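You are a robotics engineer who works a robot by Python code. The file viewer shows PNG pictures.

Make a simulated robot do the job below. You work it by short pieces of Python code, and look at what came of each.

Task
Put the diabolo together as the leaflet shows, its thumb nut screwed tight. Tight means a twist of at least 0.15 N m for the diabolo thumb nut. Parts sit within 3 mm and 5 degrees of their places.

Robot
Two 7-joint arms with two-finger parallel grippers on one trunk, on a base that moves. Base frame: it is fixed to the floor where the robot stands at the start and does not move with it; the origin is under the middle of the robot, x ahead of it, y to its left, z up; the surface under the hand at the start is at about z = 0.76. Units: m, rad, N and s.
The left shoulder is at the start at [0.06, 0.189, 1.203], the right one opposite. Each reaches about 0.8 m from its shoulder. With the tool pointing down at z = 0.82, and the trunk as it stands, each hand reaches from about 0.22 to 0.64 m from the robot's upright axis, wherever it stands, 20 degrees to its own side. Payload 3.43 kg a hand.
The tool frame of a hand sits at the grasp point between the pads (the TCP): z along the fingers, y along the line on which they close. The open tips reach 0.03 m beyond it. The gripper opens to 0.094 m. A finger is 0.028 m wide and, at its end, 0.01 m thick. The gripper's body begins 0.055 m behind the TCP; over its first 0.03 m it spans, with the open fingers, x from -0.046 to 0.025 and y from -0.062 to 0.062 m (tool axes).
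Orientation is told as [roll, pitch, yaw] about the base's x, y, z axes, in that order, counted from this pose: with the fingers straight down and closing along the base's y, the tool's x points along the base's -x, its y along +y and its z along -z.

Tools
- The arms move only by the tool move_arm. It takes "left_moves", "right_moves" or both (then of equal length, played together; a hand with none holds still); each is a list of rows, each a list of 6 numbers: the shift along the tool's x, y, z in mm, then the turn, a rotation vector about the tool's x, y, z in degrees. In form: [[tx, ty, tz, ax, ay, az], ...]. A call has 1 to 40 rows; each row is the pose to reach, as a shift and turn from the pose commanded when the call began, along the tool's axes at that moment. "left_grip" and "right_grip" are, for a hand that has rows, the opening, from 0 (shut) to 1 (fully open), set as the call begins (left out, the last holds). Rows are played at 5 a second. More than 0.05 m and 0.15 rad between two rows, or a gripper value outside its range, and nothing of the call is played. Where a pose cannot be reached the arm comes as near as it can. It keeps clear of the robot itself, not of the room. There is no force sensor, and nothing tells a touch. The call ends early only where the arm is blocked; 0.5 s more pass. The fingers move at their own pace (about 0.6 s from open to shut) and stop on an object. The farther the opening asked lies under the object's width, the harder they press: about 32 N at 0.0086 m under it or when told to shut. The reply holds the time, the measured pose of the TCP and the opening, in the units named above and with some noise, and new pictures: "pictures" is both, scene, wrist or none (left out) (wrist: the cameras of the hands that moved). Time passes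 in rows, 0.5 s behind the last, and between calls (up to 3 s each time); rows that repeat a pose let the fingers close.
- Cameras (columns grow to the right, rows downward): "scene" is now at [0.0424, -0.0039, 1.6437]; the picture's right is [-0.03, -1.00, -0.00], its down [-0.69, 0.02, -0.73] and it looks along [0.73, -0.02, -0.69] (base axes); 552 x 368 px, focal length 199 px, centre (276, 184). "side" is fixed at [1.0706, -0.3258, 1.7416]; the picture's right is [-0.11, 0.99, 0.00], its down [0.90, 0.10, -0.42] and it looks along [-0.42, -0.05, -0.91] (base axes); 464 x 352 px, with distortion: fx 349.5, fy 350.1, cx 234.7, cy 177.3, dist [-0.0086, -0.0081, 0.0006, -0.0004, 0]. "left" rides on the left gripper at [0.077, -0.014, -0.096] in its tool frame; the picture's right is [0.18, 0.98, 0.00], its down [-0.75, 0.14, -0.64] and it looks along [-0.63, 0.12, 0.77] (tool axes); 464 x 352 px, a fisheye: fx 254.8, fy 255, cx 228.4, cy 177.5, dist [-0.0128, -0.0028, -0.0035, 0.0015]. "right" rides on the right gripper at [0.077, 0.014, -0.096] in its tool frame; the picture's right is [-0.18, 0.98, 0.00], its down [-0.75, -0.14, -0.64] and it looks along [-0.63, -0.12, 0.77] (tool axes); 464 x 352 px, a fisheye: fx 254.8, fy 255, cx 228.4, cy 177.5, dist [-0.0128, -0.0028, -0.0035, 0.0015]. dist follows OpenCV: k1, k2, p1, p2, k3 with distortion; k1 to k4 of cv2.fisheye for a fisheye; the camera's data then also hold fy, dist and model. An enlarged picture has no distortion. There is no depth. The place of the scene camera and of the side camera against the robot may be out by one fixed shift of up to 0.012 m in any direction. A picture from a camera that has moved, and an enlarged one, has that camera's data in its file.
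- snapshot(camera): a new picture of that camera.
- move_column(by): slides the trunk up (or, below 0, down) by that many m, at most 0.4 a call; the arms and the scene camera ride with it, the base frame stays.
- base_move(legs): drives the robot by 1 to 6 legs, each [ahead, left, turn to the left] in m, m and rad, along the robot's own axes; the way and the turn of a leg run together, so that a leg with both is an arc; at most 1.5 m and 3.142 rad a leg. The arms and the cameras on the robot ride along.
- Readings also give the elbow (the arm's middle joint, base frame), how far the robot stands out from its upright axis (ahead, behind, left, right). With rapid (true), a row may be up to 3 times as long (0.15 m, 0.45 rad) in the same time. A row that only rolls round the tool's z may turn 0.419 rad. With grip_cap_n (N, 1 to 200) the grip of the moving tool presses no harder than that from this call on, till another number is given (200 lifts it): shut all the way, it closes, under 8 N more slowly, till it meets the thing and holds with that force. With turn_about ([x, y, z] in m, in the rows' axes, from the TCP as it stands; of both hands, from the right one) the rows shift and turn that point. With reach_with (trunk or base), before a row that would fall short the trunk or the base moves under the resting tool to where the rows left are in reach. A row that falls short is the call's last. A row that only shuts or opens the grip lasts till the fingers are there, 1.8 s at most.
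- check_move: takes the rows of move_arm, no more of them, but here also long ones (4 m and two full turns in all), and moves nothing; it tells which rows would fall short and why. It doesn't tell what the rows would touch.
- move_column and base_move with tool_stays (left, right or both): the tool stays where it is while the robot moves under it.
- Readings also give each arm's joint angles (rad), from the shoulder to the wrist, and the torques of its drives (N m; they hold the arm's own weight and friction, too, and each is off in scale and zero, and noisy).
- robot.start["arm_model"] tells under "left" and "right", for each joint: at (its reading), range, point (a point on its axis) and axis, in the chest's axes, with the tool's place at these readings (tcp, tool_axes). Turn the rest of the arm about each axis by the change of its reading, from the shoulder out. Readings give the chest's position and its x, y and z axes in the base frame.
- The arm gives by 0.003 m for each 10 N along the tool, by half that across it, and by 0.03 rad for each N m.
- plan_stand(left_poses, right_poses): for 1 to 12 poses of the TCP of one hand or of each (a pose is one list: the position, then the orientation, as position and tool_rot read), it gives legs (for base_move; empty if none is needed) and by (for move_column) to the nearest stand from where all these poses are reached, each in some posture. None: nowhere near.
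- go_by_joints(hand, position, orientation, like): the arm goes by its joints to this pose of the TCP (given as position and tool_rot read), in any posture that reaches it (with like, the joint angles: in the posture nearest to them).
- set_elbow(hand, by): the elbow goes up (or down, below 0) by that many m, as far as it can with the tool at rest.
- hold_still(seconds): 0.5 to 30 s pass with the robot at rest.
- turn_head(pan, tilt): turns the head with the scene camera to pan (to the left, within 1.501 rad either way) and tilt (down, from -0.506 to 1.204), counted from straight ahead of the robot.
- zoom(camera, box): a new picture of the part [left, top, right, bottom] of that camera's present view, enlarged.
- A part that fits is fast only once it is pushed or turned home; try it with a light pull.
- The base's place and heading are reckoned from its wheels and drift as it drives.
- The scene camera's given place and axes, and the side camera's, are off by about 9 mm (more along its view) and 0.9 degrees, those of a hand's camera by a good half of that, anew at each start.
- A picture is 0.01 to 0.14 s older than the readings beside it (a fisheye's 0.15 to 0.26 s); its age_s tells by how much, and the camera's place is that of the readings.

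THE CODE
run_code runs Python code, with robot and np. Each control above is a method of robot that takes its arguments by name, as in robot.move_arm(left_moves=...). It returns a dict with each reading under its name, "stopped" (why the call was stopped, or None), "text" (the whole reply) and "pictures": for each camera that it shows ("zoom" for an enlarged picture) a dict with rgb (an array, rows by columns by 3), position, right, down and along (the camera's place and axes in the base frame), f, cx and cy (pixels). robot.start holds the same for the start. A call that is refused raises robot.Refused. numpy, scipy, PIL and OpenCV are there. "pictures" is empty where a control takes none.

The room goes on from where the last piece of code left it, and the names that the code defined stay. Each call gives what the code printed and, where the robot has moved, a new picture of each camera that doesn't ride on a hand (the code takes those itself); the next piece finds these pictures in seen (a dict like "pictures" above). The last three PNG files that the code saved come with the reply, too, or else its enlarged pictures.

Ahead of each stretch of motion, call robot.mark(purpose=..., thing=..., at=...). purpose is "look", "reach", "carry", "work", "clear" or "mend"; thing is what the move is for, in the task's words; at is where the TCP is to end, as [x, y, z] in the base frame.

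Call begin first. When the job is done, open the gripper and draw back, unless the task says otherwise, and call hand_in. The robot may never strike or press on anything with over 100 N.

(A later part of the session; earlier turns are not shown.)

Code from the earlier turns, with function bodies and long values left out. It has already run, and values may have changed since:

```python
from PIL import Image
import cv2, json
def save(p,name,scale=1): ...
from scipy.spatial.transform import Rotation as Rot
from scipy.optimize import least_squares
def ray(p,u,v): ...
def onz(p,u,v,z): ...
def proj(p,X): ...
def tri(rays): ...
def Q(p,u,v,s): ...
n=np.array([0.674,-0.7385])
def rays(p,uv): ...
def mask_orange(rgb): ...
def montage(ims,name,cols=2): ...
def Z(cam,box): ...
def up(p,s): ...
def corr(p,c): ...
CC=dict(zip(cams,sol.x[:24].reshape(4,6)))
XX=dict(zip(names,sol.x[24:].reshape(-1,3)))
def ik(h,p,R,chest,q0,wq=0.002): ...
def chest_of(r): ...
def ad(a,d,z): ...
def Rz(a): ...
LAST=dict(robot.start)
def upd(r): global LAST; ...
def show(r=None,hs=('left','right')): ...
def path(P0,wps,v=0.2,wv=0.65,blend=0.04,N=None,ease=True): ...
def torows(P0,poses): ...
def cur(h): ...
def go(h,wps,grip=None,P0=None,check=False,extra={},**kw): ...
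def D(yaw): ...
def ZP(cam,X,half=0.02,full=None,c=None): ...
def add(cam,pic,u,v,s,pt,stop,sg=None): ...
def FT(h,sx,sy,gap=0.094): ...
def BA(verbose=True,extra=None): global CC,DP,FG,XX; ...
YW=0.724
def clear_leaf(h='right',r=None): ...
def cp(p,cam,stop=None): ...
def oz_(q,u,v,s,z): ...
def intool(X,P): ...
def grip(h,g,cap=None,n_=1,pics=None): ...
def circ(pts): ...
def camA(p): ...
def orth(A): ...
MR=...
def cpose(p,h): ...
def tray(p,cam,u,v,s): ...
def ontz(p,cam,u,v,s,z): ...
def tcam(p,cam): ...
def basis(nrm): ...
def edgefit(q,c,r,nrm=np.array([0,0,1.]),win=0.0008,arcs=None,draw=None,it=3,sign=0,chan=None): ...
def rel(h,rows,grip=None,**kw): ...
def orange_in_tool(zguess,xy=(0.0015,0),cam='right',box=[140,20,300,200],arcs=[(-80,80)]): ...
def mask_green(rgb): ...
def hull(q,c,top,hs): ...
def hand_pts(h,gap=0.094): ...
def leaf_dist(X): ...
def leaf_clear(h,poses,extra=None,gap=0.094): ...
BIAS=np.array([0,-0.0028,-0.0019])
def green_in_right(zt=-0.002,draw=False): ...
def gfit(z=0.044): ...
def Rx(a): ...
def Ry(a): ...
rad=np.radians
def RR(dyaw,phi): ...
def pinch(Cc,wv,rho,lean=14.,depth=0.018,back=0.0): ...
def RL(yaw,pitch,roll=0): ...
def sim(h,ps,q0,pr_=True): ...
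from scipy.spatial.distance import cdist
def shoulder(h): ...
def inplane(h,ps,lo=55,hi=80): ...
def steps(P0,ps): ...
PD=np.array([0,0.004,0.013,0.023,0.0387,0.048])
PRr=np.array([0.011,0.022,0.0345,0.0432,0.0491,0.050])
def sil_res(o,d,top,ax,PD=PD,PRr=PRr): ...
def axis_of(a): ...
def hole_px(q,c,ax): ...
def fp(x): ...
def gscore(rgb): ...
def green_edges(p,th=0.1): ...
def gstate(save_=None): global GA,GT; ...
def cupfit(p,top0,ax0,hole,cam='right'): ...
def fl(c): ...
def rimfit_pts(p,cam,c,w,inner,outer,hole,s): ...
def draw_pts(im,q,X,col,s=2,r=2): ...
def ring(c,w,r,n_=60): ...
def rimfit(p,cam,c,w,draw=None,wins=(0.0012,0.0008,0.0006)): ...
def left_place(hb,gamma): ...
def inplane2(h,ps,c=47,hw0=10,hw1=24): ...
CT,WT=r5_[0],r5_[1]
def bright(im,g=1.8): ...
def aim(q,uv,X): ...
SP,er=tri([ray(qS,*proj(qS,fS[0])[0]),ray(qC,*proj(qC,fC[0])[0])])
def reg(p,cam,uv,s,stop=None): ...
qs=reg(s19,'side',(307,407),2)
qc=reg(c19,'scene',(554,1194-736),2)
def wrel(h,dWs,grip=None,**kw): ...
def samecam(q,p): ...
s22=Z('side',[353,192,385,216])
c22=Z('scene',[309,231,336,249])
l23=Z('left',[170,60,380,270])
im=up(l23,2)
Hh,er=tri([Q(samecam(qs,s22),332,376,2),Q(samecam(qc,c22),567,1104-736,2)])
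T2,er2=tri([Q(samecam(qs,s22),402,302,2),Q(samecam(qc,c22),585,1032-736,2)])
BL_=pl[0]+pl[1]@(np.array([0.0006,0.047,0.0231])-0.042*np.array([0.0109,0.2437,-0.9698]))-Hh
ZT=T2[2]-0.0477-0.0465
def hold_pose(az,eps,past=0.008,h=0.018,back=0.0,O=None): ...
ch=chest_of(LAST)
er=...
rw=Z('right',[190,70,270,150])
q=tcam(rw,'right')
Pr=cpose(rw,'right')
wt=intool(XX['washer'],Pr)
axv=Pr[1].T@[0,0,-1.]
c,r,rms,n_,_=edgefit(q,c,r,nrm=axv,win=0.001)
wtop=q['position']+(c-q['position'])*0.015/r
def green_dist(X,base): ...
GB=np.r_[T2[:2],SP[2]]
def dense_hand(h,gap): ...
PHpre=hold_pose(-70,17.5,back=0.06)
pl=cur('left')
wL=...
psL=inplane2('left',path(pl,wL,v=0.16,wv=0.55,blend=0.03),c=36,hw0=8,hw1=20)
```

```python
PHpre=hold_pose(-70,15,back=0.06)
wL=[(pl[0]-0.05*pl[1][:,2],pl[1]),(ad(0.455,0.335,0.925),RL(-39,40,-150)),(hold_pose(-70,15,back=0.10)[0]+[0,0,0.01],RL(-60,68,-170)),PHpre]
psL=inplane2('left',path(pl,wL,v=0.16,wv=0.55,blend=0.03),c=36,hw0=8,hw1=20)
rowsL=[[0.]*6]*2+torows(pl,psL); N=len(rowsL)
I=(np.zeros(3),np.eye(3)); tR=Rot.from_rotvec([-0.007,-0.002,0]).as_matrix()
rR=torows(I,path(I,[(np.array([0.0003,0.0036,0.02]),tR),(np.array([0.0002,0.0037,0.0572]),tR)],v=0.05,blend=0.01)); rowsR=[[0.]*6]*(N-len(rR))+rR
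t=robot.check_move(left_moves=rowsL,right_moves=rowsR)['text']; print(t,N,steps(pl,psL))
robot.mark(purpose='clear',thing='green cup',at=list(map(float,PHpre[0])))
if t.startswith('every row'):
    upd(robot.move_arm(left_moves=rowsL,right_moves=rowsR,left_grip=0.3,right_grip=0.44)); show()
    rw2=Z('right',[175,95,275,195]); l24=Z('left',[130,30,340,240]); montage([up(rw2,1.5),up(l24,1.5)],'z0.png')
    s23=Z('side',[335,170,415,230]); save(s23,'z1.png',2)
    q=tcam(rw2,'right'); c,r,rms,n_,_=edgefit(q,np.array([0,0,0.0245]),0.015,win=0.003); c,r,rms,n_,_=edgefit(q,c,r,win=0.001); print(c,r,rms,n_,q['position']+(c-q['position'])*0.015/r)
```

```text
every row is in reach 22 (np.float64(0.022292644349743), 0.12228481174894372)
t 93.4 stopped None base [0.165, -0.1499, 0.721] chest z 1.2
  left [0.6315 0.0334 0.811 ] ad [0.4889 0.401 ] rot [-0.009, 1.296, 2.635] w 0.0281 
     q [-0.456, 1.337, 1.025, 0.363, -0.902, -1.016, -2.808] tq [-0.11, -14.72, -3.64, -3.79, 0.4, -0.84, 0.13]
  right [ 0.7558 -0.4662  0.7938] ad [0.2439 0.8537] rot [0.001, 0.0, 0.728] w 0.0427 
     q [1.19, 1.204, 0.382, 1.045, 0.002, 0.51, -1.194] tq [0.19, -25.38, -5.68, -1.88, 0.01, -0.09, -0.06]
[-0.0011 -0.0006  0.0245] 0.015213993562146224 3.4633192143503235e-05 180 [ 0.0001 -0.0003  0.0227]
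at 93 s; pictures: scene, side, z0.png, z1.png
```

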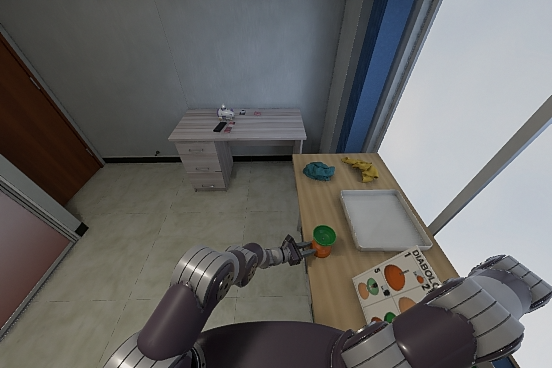

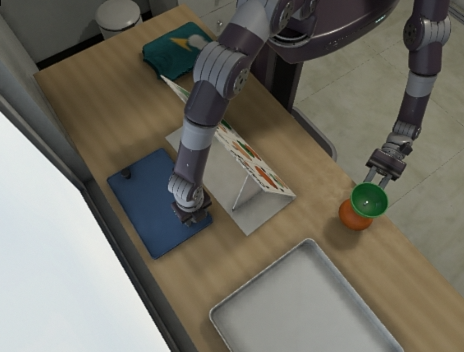

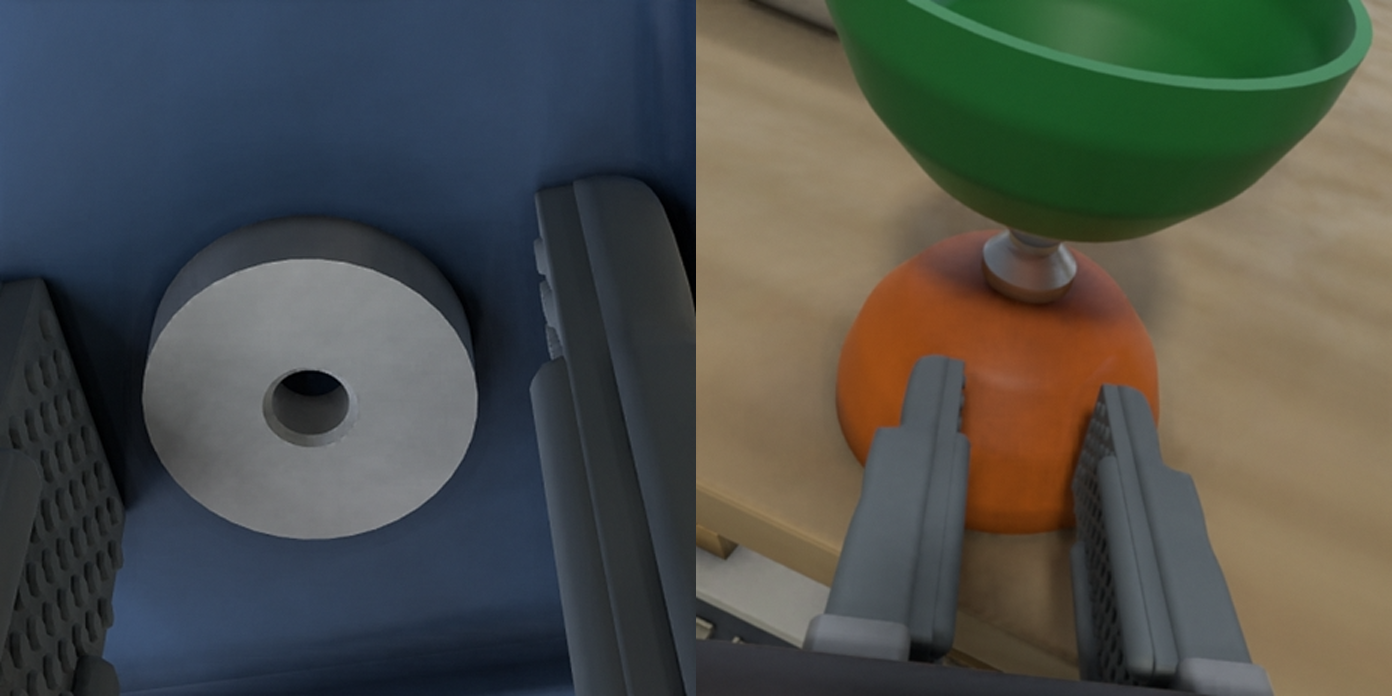

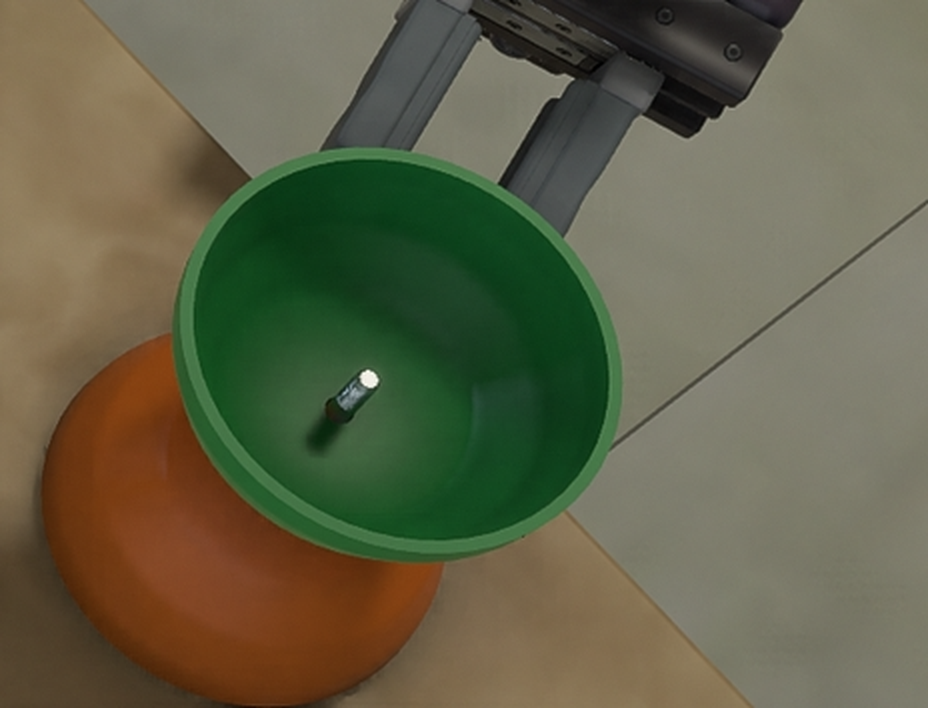

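```python
robot.mark(purpose='reach',thing='washer',at=list(map(float,cur('right')[0])))
rel('right',[[0,0,-1.2,0,0,0],[0,0,-1.2,0,0,0],[0,0,-1.2,0,0,0]],grip=0.0,grip_cap_n=15); show(hs=['right'])
def washer_in():
    p=Z('right',[175,95,275,195]); q=tcam(p,'right'); c,r,rms,n_,_=edgefit(q,np.array([0,0,0.0238]),0.015,win=0.002,arcs=[(-60,60),(120,240)]); c,r,rms,n_,_=edgefit(q,c,r,win=0.0008,arcs=[(-60,60),(120,240)])
    t=q['position']+(c-q['position'])*0.015/r; print('  washer top',np.round(t*1000,2),round(rms*1000,3),n_); return t,p
wt,p=washer_in(); save(p,'z0.png',1.5)
xy=(T2+BIAS)[:2]; pr=cur('right')
wps=[(ad(0.244,0.855,1.03),D(YW)),(ad(0.265,0.83,1.11),D(YW)),(ad(0.42,0.66,1.11),D(YW)),(np.r_[xy,0.99],D(YW)),(np.r_[xy,T2[2]+BIAS[2]+0.032+0.032],D(YW))]
ps=path(pr,wps); print(leaf_clear('right',ps,gap=0.03).min(), robot.check_move(right_moves=torows(pr,ps))['text'])
```

```text
t 94.8 stopped None base [0.165, -0.1499, 0.721] chest z 1.2
  right [ 0.7559 -0.4668  0.795 ] ad [0.2436 0.8542] rot [-0.002, 0.0, 0.725] w 0.0286 
     q [1.189, 1.196, 0.384, 1.052, -0.002, 0.503, -1.19] tq [-0.21, -23.46, -5.76, -2.07, 0.06, 0.0, -0.07]
  washer top [ 0.84  0.12 23.9 ] 0.046 110
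0.053 every row is in reach
at 95 s; pictures: scene, side, z0.png
```

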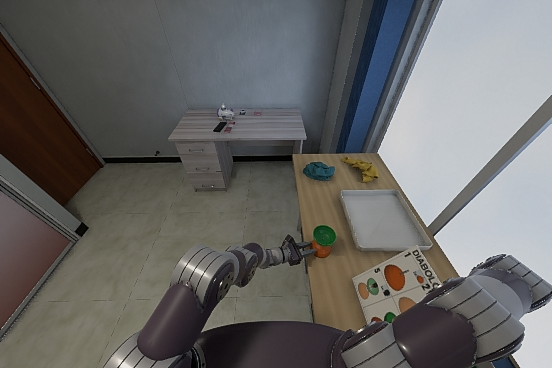

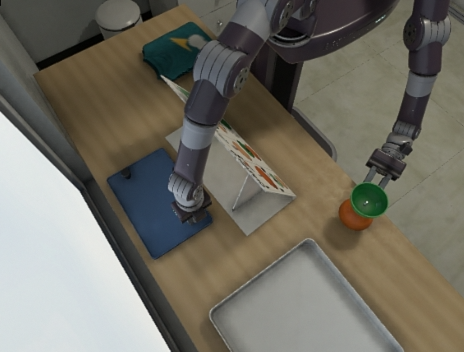

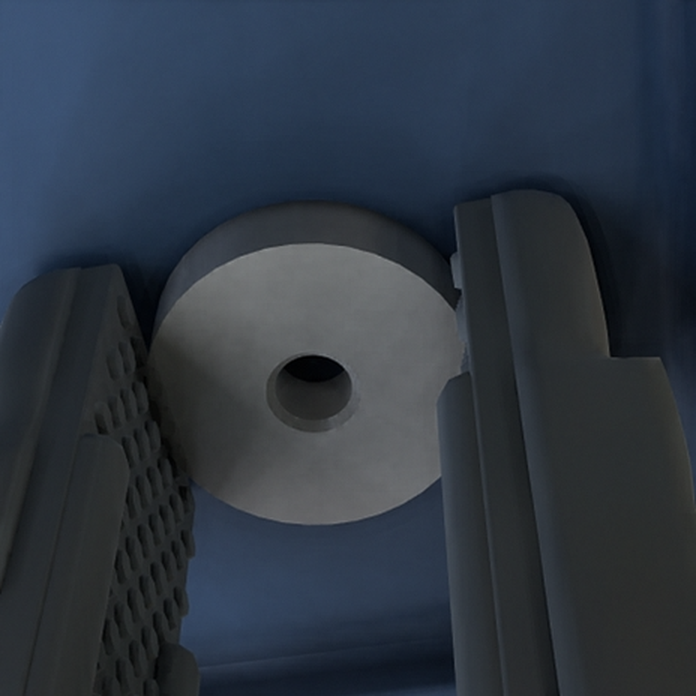

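```python
wps[-1]=(np.r_[xy,T2[2]+BIAS[2]+0.032+0.036],D(YW))
robot.mark(purpose='carry',thing='washer',at=[float(xy[0]),float(xy[1]),0.878])
go('right',wps); show(hs=['right'])
wt,p=washer_in(); rt=Z('right',[190,70,250,130]); rg=Z('right',[120,10,330,220]); c24=Z('scene',[309,222,339,244]); s24=Z('side',[350,180,398,216])
montage([bright(up(rt,1.5)),up(rg,1.5),bright(up(c24,1.25)),up(s24,1.5)],'z0.png')
```

```text
t 100.0 stopped None base [0.165, -0.1499, 0.721] chest z 1.2058
  right [0.6959 0.0011 0.9253] ad [0.5147 0.4682] rot [0.0, 0.0, 0.725] w 0.0285 
     q [0.106, 0.757, 0.454, 1.384, 0.0, 0.546, -0.11] tq [0.07, -22.87, -6.08, -2.17, 0.01, -0.11, -0.06]
  washer top [ 0.79  0.14 23.88] 0.041 109
at 100 s; pictures: scene, side, z0.png
```

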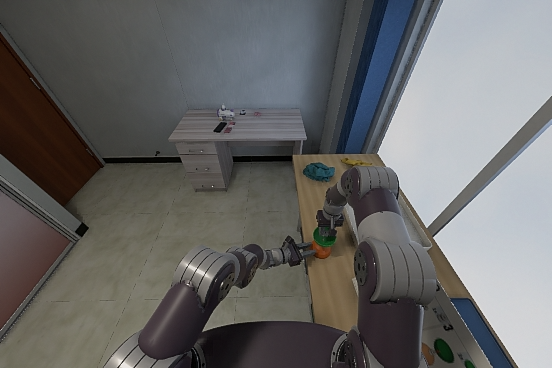

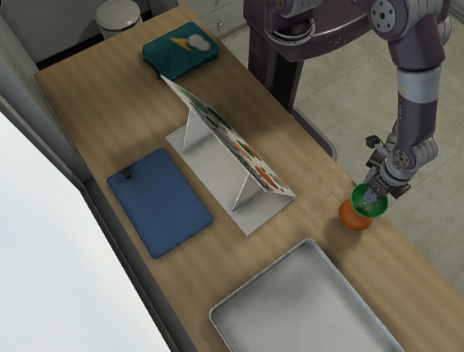

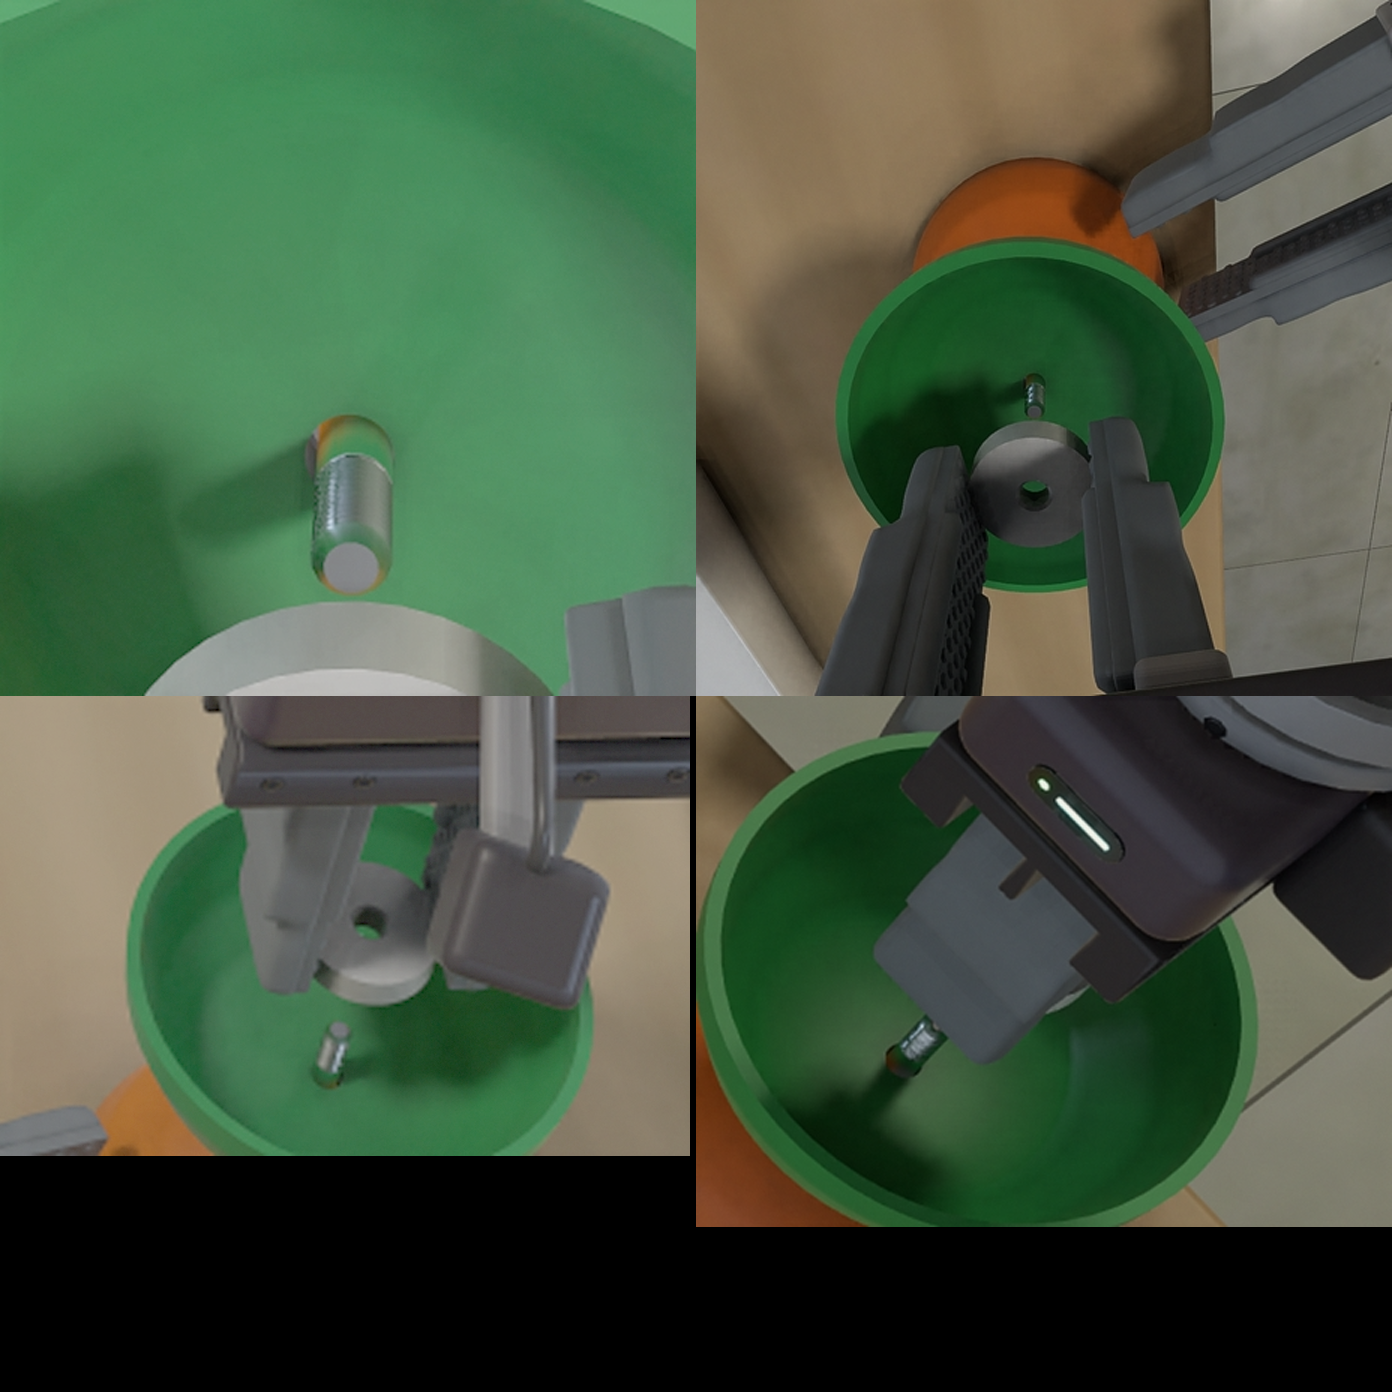

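```python
Pr=cpose(rt,'right'); print('by heights',intool(T2,Pr),'reading',cur('right')[0][2]-BIAS[2]-T2[2])
q=tcam(rt,'right'); f=edgefit(q,onz(q,351/1.5,567/1.5,0.069),0.002,win=0.0005); print('tip flat',f[:4])
for z in (0.067,0.069,0.071): print(z,onz(q,*proj(q,f[0])[0],z))
axv=Pr[1].T@[0,0,1.]; im=up(rg,2); rf=rimfit(rg,'right',f[0]+axv*0.023,axv,draw=im,wins=(0.002,0.0014,0.001,0.0007)); print('rim',rf,axv)
o,d=ray(q,*proj(q,f[0])[0]); print('tip ray against cup axis',tri([(o,d),(rf[0],rf[1])]))
RIM0=rf[0]; TIPT=f[0]
X_=tri([Q(corr(p,CC['right']),*(proj(tcam(p,'right'),wt)[0]),1),Q(aim(corr(c24,CC['scene']),(339/1.25,(1030-696)/1.25),Pr[0]+Pr[1]@f[0]),370/1.25,(921-696)/1.25,1)]); print('washer by head cam',intool(X_[0],Pr),X_[1])
Image.fromarray(im).save('z0.png')
```

```text
by heights [-0.002  -0.0013  0.0687] reading 0.06908156992268932
tip flat (array([-0.0005, -0.0011,  0.069 ]), np.float64(0.0019621704538621493), 1.4773307215631016e-05, 162)
0.067 [ 0.0004 -0.0009  0.067 ]
0.069 [-0.0005 -0.0011  0.069 ]
0.071 [-0.0015 -0.0014  0.071 ]
rim (array([-0.0013, -0.0016,  0.0492]), array([ 0.008 ,  0.0066, -0.9999]), np.float64(0.03930272199264769), 252) [ 0.0011  0.0004 -1.    ]
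tip ray against cup axis (array([-0.0015, -0.0015,  0.0711]), [0.00018011083163599803, 0.00018011083163599716])
washer by head cam [-0.0005 -0.0002  0.0254] [0.0002700674108478999, 0.0002700674108478476]
at 100 s; pictures: z0.png
```

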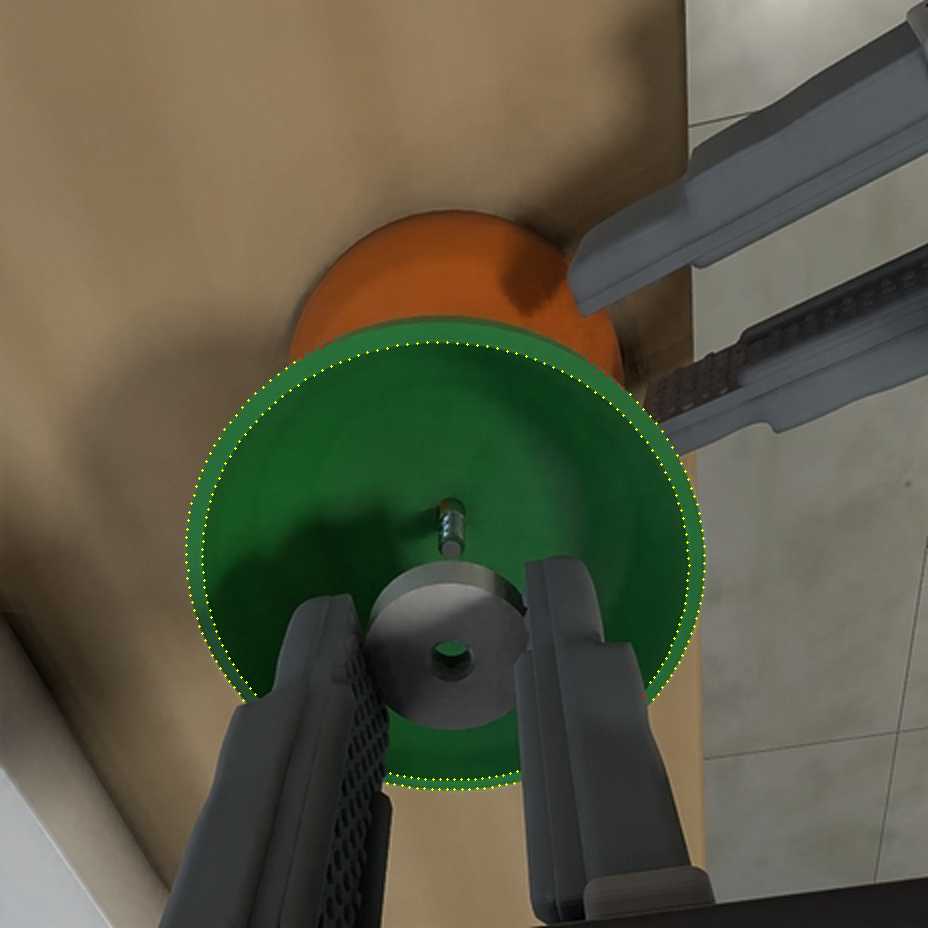

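```python
rel('right',[[-1,-0.9,8,0,0,0],[-1.6,-1.4,20,0,0,0],[-1.6,-1.4,30,0,0,0],[-1.6,-1.4,35,0,0,0]]); show(hs=['right'])
def rim_now(guess,save_=None):
    p=Z('right',[100,30,350,280]); im=up(p,2); rf=rimfit(p,'right',np.array(guess),np.array([0.008,0.0066,-1])/1.00005,draw=im,wins=(0.0014,0.0014,0.001,0.0007))
    if save_: Image.fromarray(im).save(save_)
    return rf
TIP_FROM_RIM=np.array([-0.001,-0.0013,0.070])-RIM0
rf=rim_now(RIM0+[0.0016,0.0014,-0.035],'z0.png'); print(rf,'tip in tool',rf[0]+TIP_FROM_RIM)
wt,p=washer_in(); save(p,'z1.png',1.5)
```

```text
t 101.1 stopped None base [0.165, -0.1499, 0.721] chest z 1.2058
  right [ 0.7001 -0.0001  0.8913] ad [0.517  0.4719] rot [0.0, 0.0, 0.725] w 0.0285 
     q [0.112, 0.848, 0.466, 1.328, 0.0, 0.499, -0.115] tq [0.04, -23.38, -5.83, -2.01, 0.02, -0.11, -0.05]
(array([0.0013, 0.0008, 0.0161]), array([ 0.0076,  0.0059, -1.    ]), np.float64(0.038914577657540854), 253) tip in tool [0.0016 0.0011 0.0368]
  washer top [ 0.79  0.14 23.88] 0.045 109
at 101 s; pictures: scene, side, z0.png, z1.png
```

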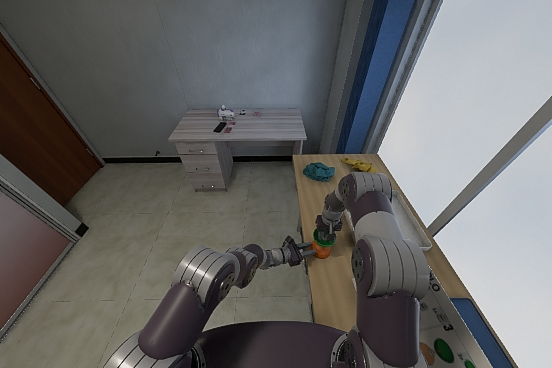

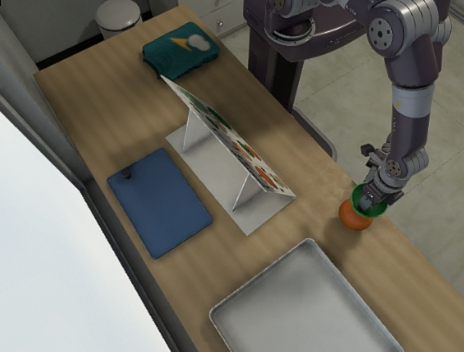

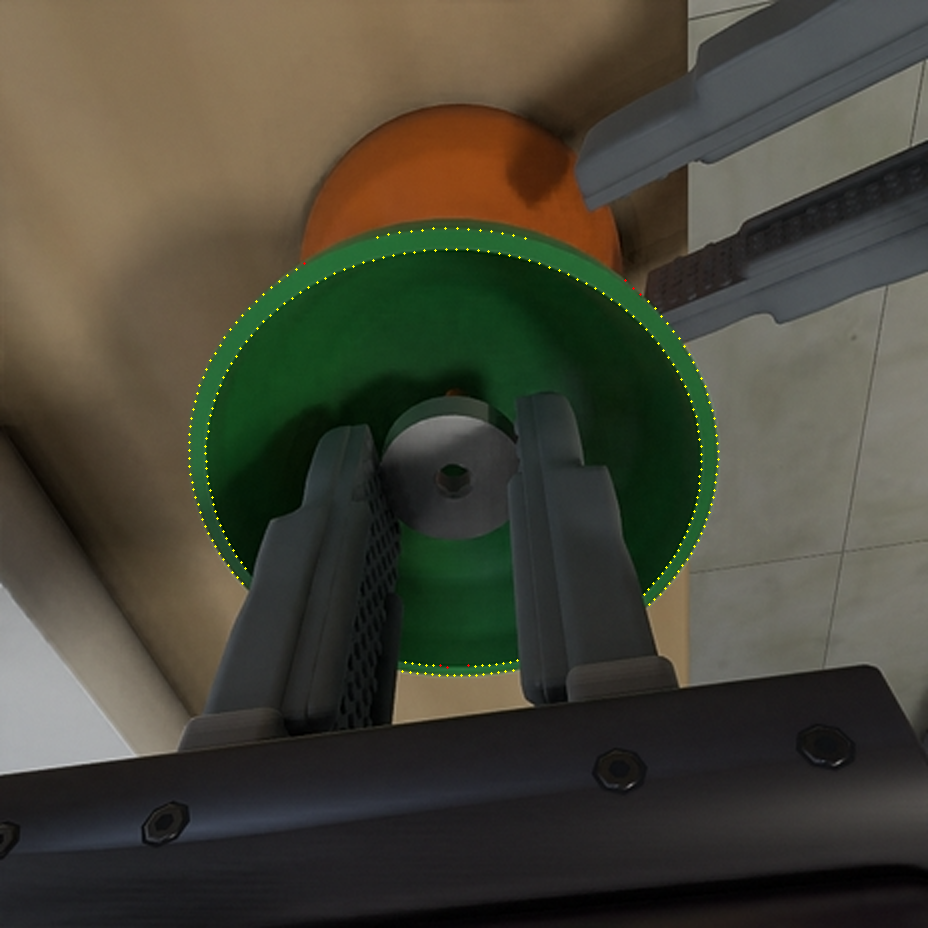

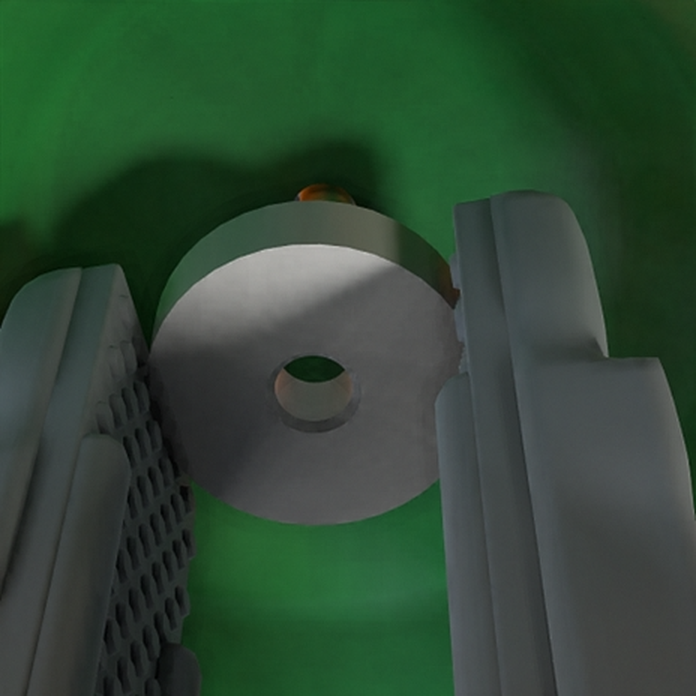

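```python
rel('right',[[0.8,0.5,1,0,0,0],[0.8,0.5,3.5,0,0,0],[0.8,0.5,6.5,0,0,0],[0.8,0.5,10,0,0,0]]); show(hs=['right'])
rf=rim_now(rf[0]-[0.0008,0.0008,0.010],'z0.png'); print(rf,'tip in tool',rf[0]+TIP_FROM_RIM)
wt,p=washer_in(); save(p,'z1.png',1.5)
```

```text
t 102.2 stopped None base [0.165, -0.1499, 0.721] chest z 1.2058
  right [ 0.6986 -0.0016  0.8804] ad [0.5148 0.472 ] rot [0.0, 0.002, 0.725] w 0.0285 
     q [0.112, 0.874, 0.468, 1.312, 0.0, 0.487, -0.113] tq [0.12, -23.76, -5.75, -1.89, 0.05, -0.1, -0.1]
(array([0.0002, 0.0004, 0.0049]), array([ 0.0076,  0.006 , -1.    ]), np.float64(0.03777113643462642), 259) tip in tool [0.0005 0.0006 0.0256]
  washer top [ 0.8   0.12 23.88] 0.041 106
at 102 s; pictures: scene, side, z0.png, z1.png
```

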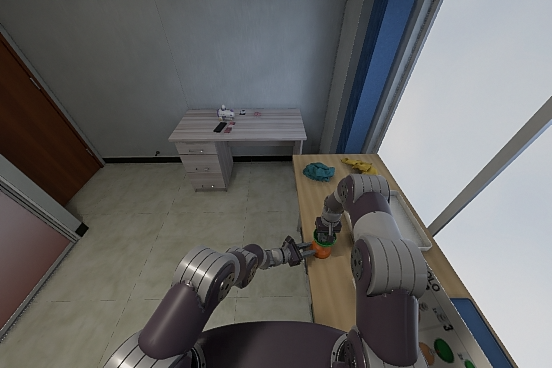

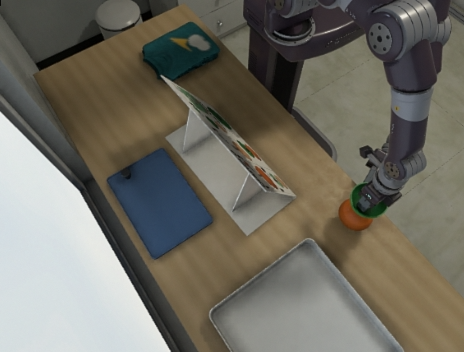

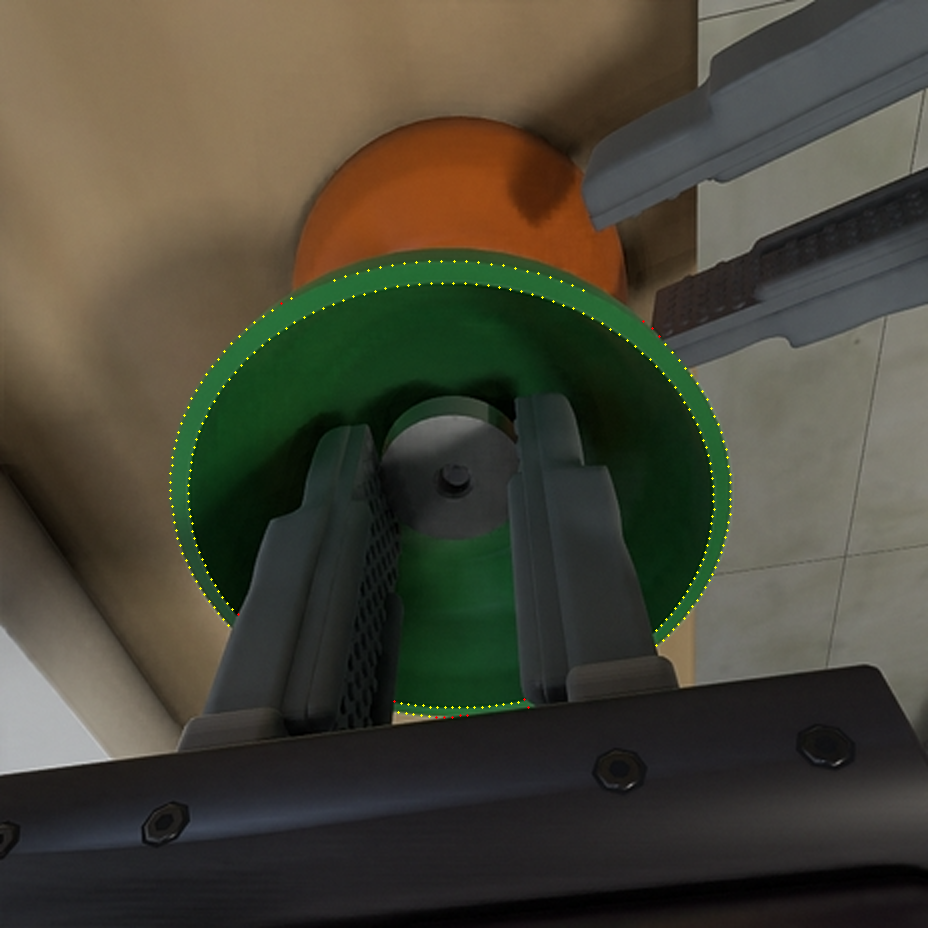

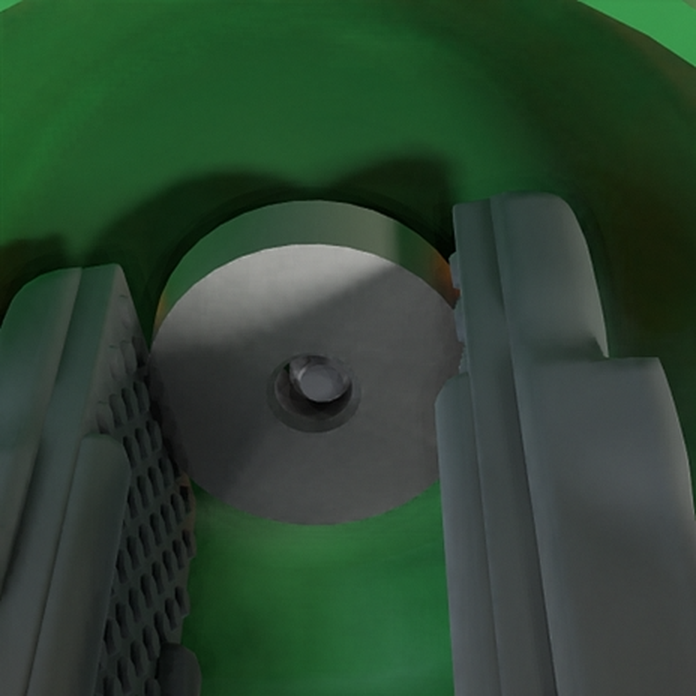

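```python
rel('right',[[0,0.1,3,0,0,0],[0,0.1,5.5,0,0,0]])
robot.mark(purpose='clear',thing='washer',at=[float(xy[0]),float(xy[1]),0.93])
rel('right',[[0,0,0,0,0,0],[0,0,0,0,0,0],[0,0,-3,0,0,0],[0,0,-18,0,0,0],[0,0,-42,0,0,0],[0,0,-62,0,0,0]],grip=0.375); show(hs=['right'])
rt2=Z('right',[180,50,260,130]); rg2=Z('right',[120,10,330,220]); montage([bright(up(rt2,1.5),1.4),up(rg2,1.5)],'z0.png')
rf=rimfit(rg2,'right',rf[0]+[0,0,0.0565],rf[1],wins=(0.002,0.0014,0.001,0.0007)); print(rf)
q=tcam(rt2,'right'); c,r,rms,n_,_=edgefit(q,rf[0]+[0,0,0.0315],0.015,win=0.002); c,r,rms,n_,_=edgefit(q,c,r,win=0.001); t=q['position']+(c-q['position'])*0.015/r; print('washer top',t,'below rim',t[2]-rf[0][2],rms,n_)
```

```text
t 105.4 stopped None base [0.165, -0.1499, 0.721] chest z 1.2057
  right [ 0.6969 -0.0009  0.9349] ad [0.5141 0.4704] rot [0.002, 0.001, 0.725] w 0.0355 
     q [0.112, 0.733, 0.45, 1.391, 0.002, 0.565, -0.115] tq [0.26, -21.6, -6.33, -2.57, 0.03, 0.08, -0.07]
(array([-0.0001,  0.0005,  0.0592]), array([ 0.0018,  0.007 , -1.    ]), np.float64(0.04366378590835163), 262)
washer top [-0.0001 -0.0001  0.0919] below rim 0.03269108607419744 2.7195813332973236e-05 180
at 105 s; pictures: scene, side, z0.png
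```

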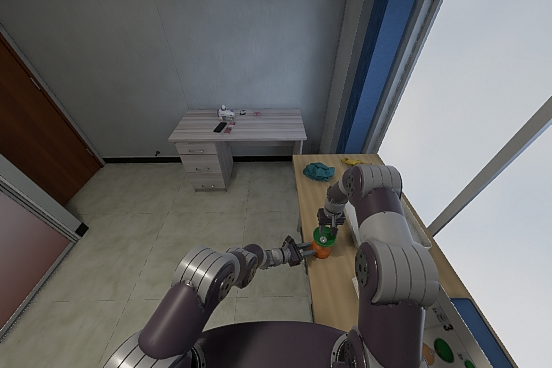

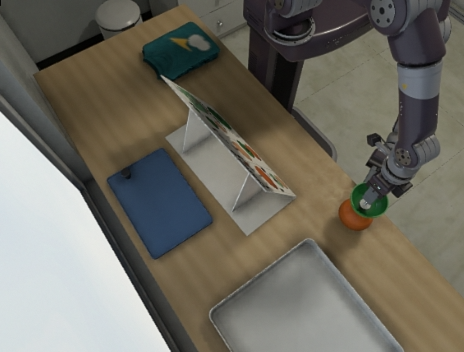

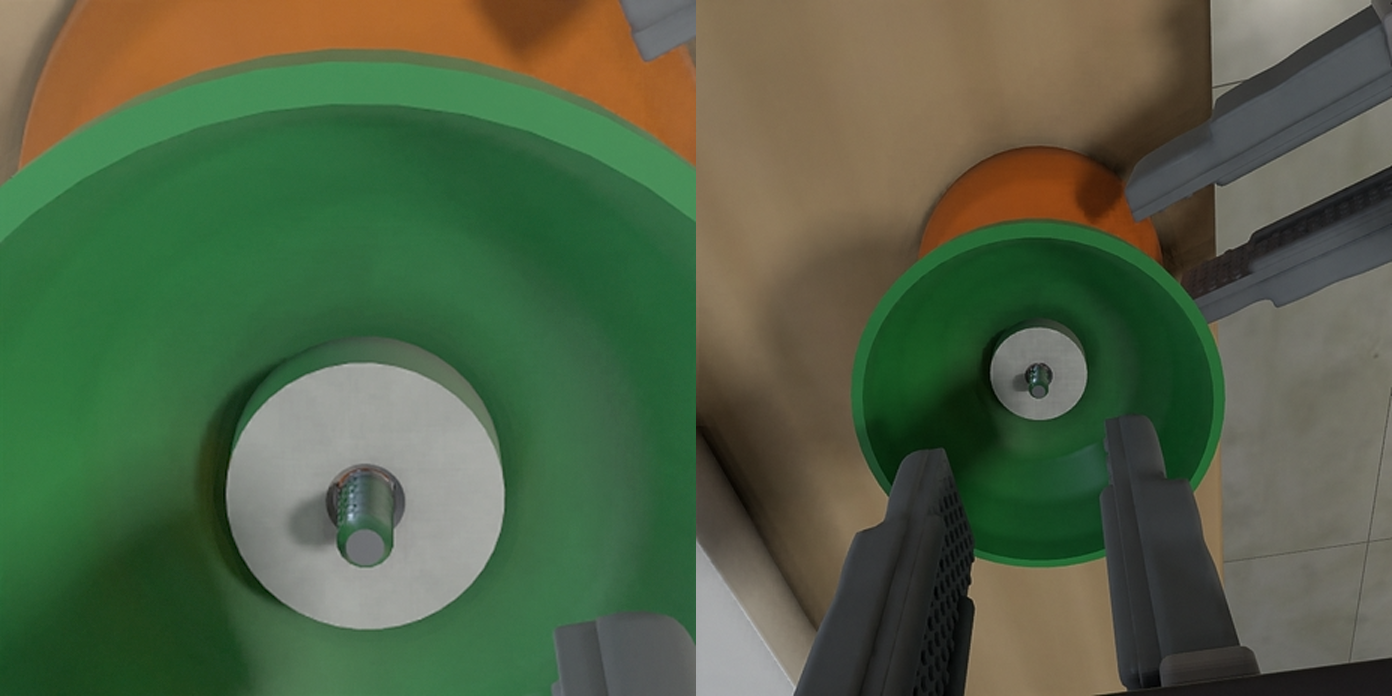

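```python
lo=Z('left',[150,80,310,240]); q=tcam(lo,'left'); Pl=cpose(lo,'left'); axd=Pl[1].T@[0,0,-1.]
topW=np.r_[T2[:2],T2[2]-0.0477]; top0=intool(topW+BL_,cur('left')); print('top by readings',top0)
def orange_fit(p,top0,axd,draw=None,cam='left',near=0.004):
    q=tcam(p,cam); sc=mask_orange(p['rgb']); m=cv2.resize(cv2.GaussianBlur(sc.astype(np.float32),(0,0),0.8),None,fx=4,fy=4,interpolation=cv2.INTER_CUBIC)>0.42
    cs,_=cv2.findContours(m.astype(np.uint8),cv2.RETR_EXTERNAL,cv2.CHAIN_APPROX_NONE); c=(np.concatenate([x[:,0] for x in cs if len(x)>200])[::8]+.5)/4
    o,d=rays(q,c); t=top0.copy()
    for lim,fs in ((near,0.001),(0.0015,0.0004),(0.001,0.0002)):
        ok=np.abs(sil_res(o,d,t,axd))<lim
        s=least_squares(lambda x:sil_res(o,d[ok],t+x*1e-3,axd)/fs,np.zeros(3),loss='cauchy',diff_step=1e-3,x_scale=1); t=t+s.x*1e-3
    if draw is not None:
        for u,v in c[ok]: cv2.circle(draw,(int(u*2),int(v*2)),1,(0,255,255),-1)
    return t,np.median(np.abs(s.fun))*0.2,int(ok.sum())
im=up(lo,2); topT,er,n_=orange_fit(lo,top0,axd,im); print(topT,er,n_)
draw_pts(im,q,ring(topT+axd*0.0465,axd,0.05),(255,255,0),r=1); draw_pts(im,q,ring(topT-axd*0.0035,axd,0.012),(255,255,0),r=1); Image.fromarray(im).save('z0.png')
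O=cur('left')[0]+cur('left')[1]@(topT+axd*0.0465); PH=hold_pose(-70,15,O=O); print('move in tool',intool(PH[0],cur('left')),np.degrees(Rot.from_matrix(cur('left')[1].T@PH[1]).as_rotvec()))
NU=XX['nut']+BIAS; pr=cur('right')
wR=[(pr[0]+[0,0,0.05],D(YW)),(ad(0.37,0.62,1.105),D(YW)),(ad(0.06,0.85,1.105),D(YW)),(np.r_[NU[:2],0.96],D(YW)),(np.r_[NU[:2],NU[2]+0.03+0.03],D(YW))]
psR=path(pr,wR); print(len(psR),leaf_clear('right',psR,gap=0.05)); ch=chest_of(LAST); o1=sim('right',psR,LAST['right_joint angles'],False); print(np.round(o1[-12:],3))
print(robot.check_move(right_moves=torows(pr,psR))['text'])
```

```text
top by readings [ 0.0159 -0.0008  0.0748]
[ 0.013  -0.0004  0.0796] 0.2612155795754904 176
move in tool [-0.0007 -0.0005  0.0651] [-0.1324  0.6298 -0.0758]
27 [0.182 0.186 0.177 0.156 0.134 0.115 0.098 0.085 0.071 0.057 0.049 0.048
 0.053 0.048 0.048 0.054 0.067 0.083 0.095 0.111 0.112 0.12  0.135 0.143
 0.145 0.152 0.156]
[[ 1.398  0.252  0.368  1.699  0.001  0.822 -1.399  0.   ]
 [ 1.483  0.316  0.345  1.624  0.001  0.857 -1.484  0.   ]
 [ 1.556  0.392  0.32   1.537  0.001  0.892 -1.557  0.   ]
 [ 1.602  0.488  0.305  1.448  0.001  0.9   -1.604  0.   ]
 [ 1.627  0.602  0.297  1.358  0.001  0.884 -1.628  0.   ]
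 [ 1.645  0.728  0.283  1.255  0.001  0.876 -1.647  0.   ]
 [ 1.663  0.865  0.255  1.137  0.001  0.884 -1.664  0.   ]
 [ 1.676  1.004  0.223  1.019  0.001  0.896 -1.677  0.   ]
 [ 1.681  1.12   0.206  0.934  0.001  0.881 -1.682  0.   ]
 [ 1.681  1.22   0.203  0.873  0.001  0.845 -1.683  0.   ]
 [ 1.681  1.303  0.193  0.818  0.001  0.828 -1.683  0.   ]
 [ 1.681  1.331  0.188  0.798  0.001  0.824 -1.683  0.   ]]
every row is in reach
at 105 s; pictures: scene, side, z0.png
```

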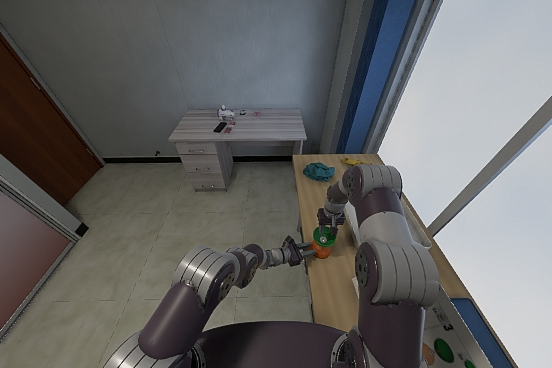

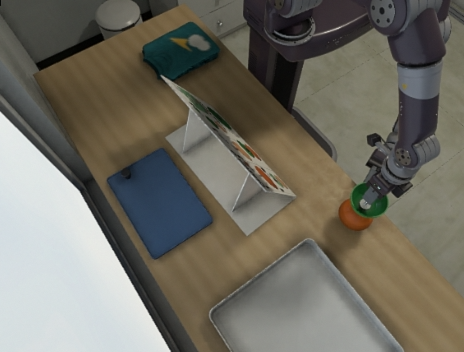

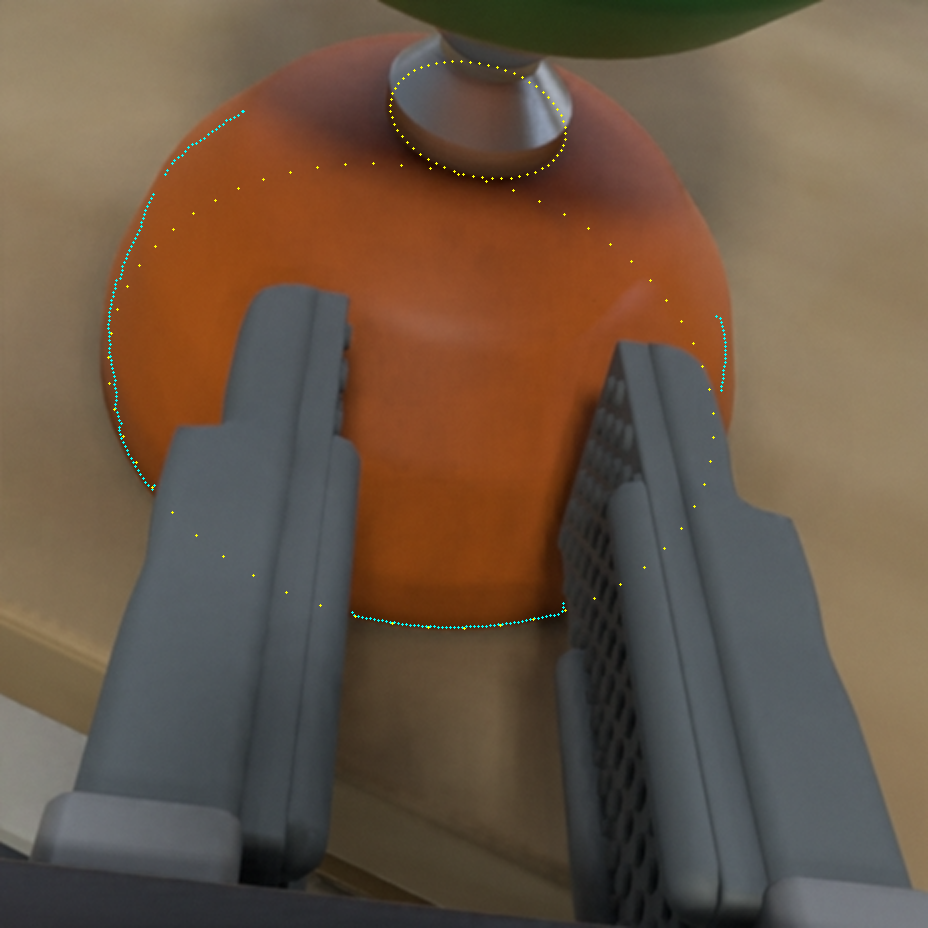

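```python
def orange_fit(p,top0,axd,draw=None,cam='left',near=0.004,th=0.27):
    q=tcam(p,cam); sc=mask_orange(p['rgb']); m=cv2.resize(cv2.GaussianBlur(sc.astype(np.float32),(0,0),0.8),None,fx=4,fy=4,interpolation=cv2.INTER_CUBIC)>th
    cs,_=cv2.findContours(m.astype(np.uint8),cv2.RETR_EXTERNAL,cv2.CHAIN_APPROX_NONE); c=(np.concatenate([x[:,0] for x in cs if len(x)>200])[::8]+.5)/4
    o,d=rays(q,c); t=top0.copy()
    for lim,fs in ((near,0.001),(0.0015,0.0004),(0.001,0.0002)):
        ok=np.abs(sil_res(o,d,t,axd))<lim
        s=least_squares(lambda x:sil_res(o,d[ok],t+(x-1)*1e-3,axd)/fs,np.ones(3),loss='cauchy',diff_step=1e-3); t=t+(s.x-1)*1e-3
    if draw is not None:
        for u,v in c[ok]: cv2.circle(draw,(int(u*2),int(v*2)),1,(0,255,255),-1)
    return t,np.median(np.abs(s.fun))*0.2,int(ok.sum())
im=up(lo,2); topT,er,n_=orange_fit(lo,top0,axd,im); print(topT,er,n_)
draw_pts(im,q,ring(topT+axd*0.0465,axd,0.05),(255,255,0),r=1); draw_pts(im,q,ring(topT-axd*0.0035,axd,0.012),(255,255,0),r=1); Image.fromarray(im).save('z0.png')
O=cur('left')[0]+cur('left')[1]@(topT+axd*0.0465); PH=hold_pose(-70,15,O=O); print('move in tool',intool(PH[0],cur('left')),np.degrees(Rot.from_matrix(cur('left')[1].T@PH[1]).as_rotvec()))
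```

```text
[ 0.0167 -0.0009  0.075 ] 0.10612262063414146 259
move in tool [ 0.003  -0.0009  0.0605] [-0.1324  0.6298 -0.0758]
at 105 s; pictures: z0.png
```

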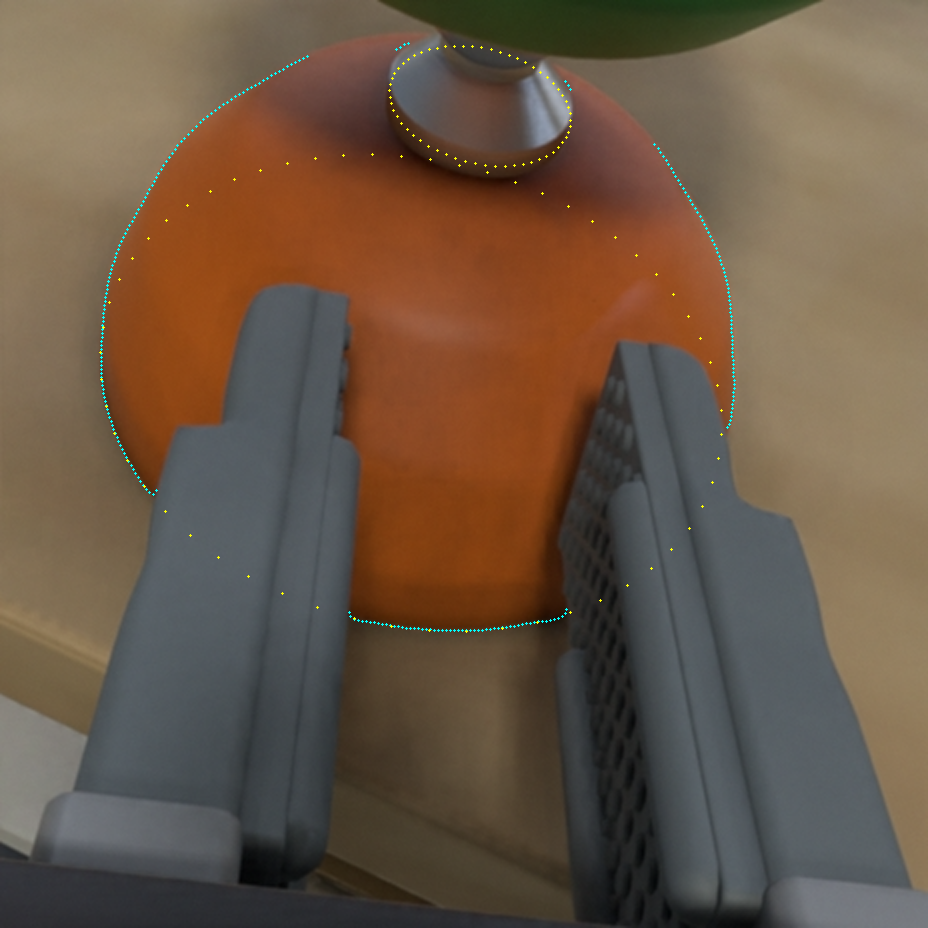

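```python
pl=cur('left'); pr=cur('right')
mid=(PH[0]-0.04*PH[1][:,2],PH[1])
psL=path(pl,[mid,PH],v=0.03,blend=0.008); psL2=([pl]*5+psL+[psL[-1]]*40)[:len(psR)]; print(len(psL),len(psR))
rowsR=torows(pr,psR); rowsL=torows(pl,psL2); t=robot.check_move(right_moves=rowsR,left_moves=rowsL)['text']; print(t)
robot.mark(purpose='reach',thing='thumb nut',at=[float(NU[0]),float(NU[1]),0.81])
if t.startswith('every row'):
    upd(robot.move_arm(right_moves=rowsR,left_moves=rowsL,right_grip=0.5,left_grip=1.0)); show(); print(clear_leaf())
    rn=Z('right',[185,70,265,150]); lo2=Z('left',[100,30,360,290]); montage([bright(up(rn,1.5)),up(lo2,1.5)],'z0.png')
    print(orange_fit(lo2,np.array([0.0137,0,0.0145]),axd))
    sn=Z('side',[104,152,152,188]); Image.fromarray(bright(up(sn,2))).save('z1.png')
```

```text
13 27
every row is in reach
t 111.6 stopped None base [0.165, -0.1499, 0.721] chest z 1.203
  left [0.6827 0.0087 0.7974] ad [0.51   0.4537] rot [-0.004, 1.316, 2.638] w 0.0941 
     q [-0.545, 1.648, 0.649, 0.279, -0.88, -0.906, -2.702] tq [-0.23, -16.25, -4.4, -4.9, 0.46, -0.89, 0.11]
  right [ 0.6497 -0.695   0.8539] ad [0.0114 0.9512] rot [0.004, 0.003, 0.725] w 0.0475 
     q [1.674, 1.314, 0.209, 0.78, -0.002, 0.836, -1.676] tq [0.04, -27.34, -6.62, -2.96, 0.03, -0.08, -0.09]
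0.1515196373534477
(array([ 0.0129, -0.    ,  0.0138]), np.float64(0.12411326075870491), 160)
at 112 s; pictures: scene, side, z0.png, z1.png
```

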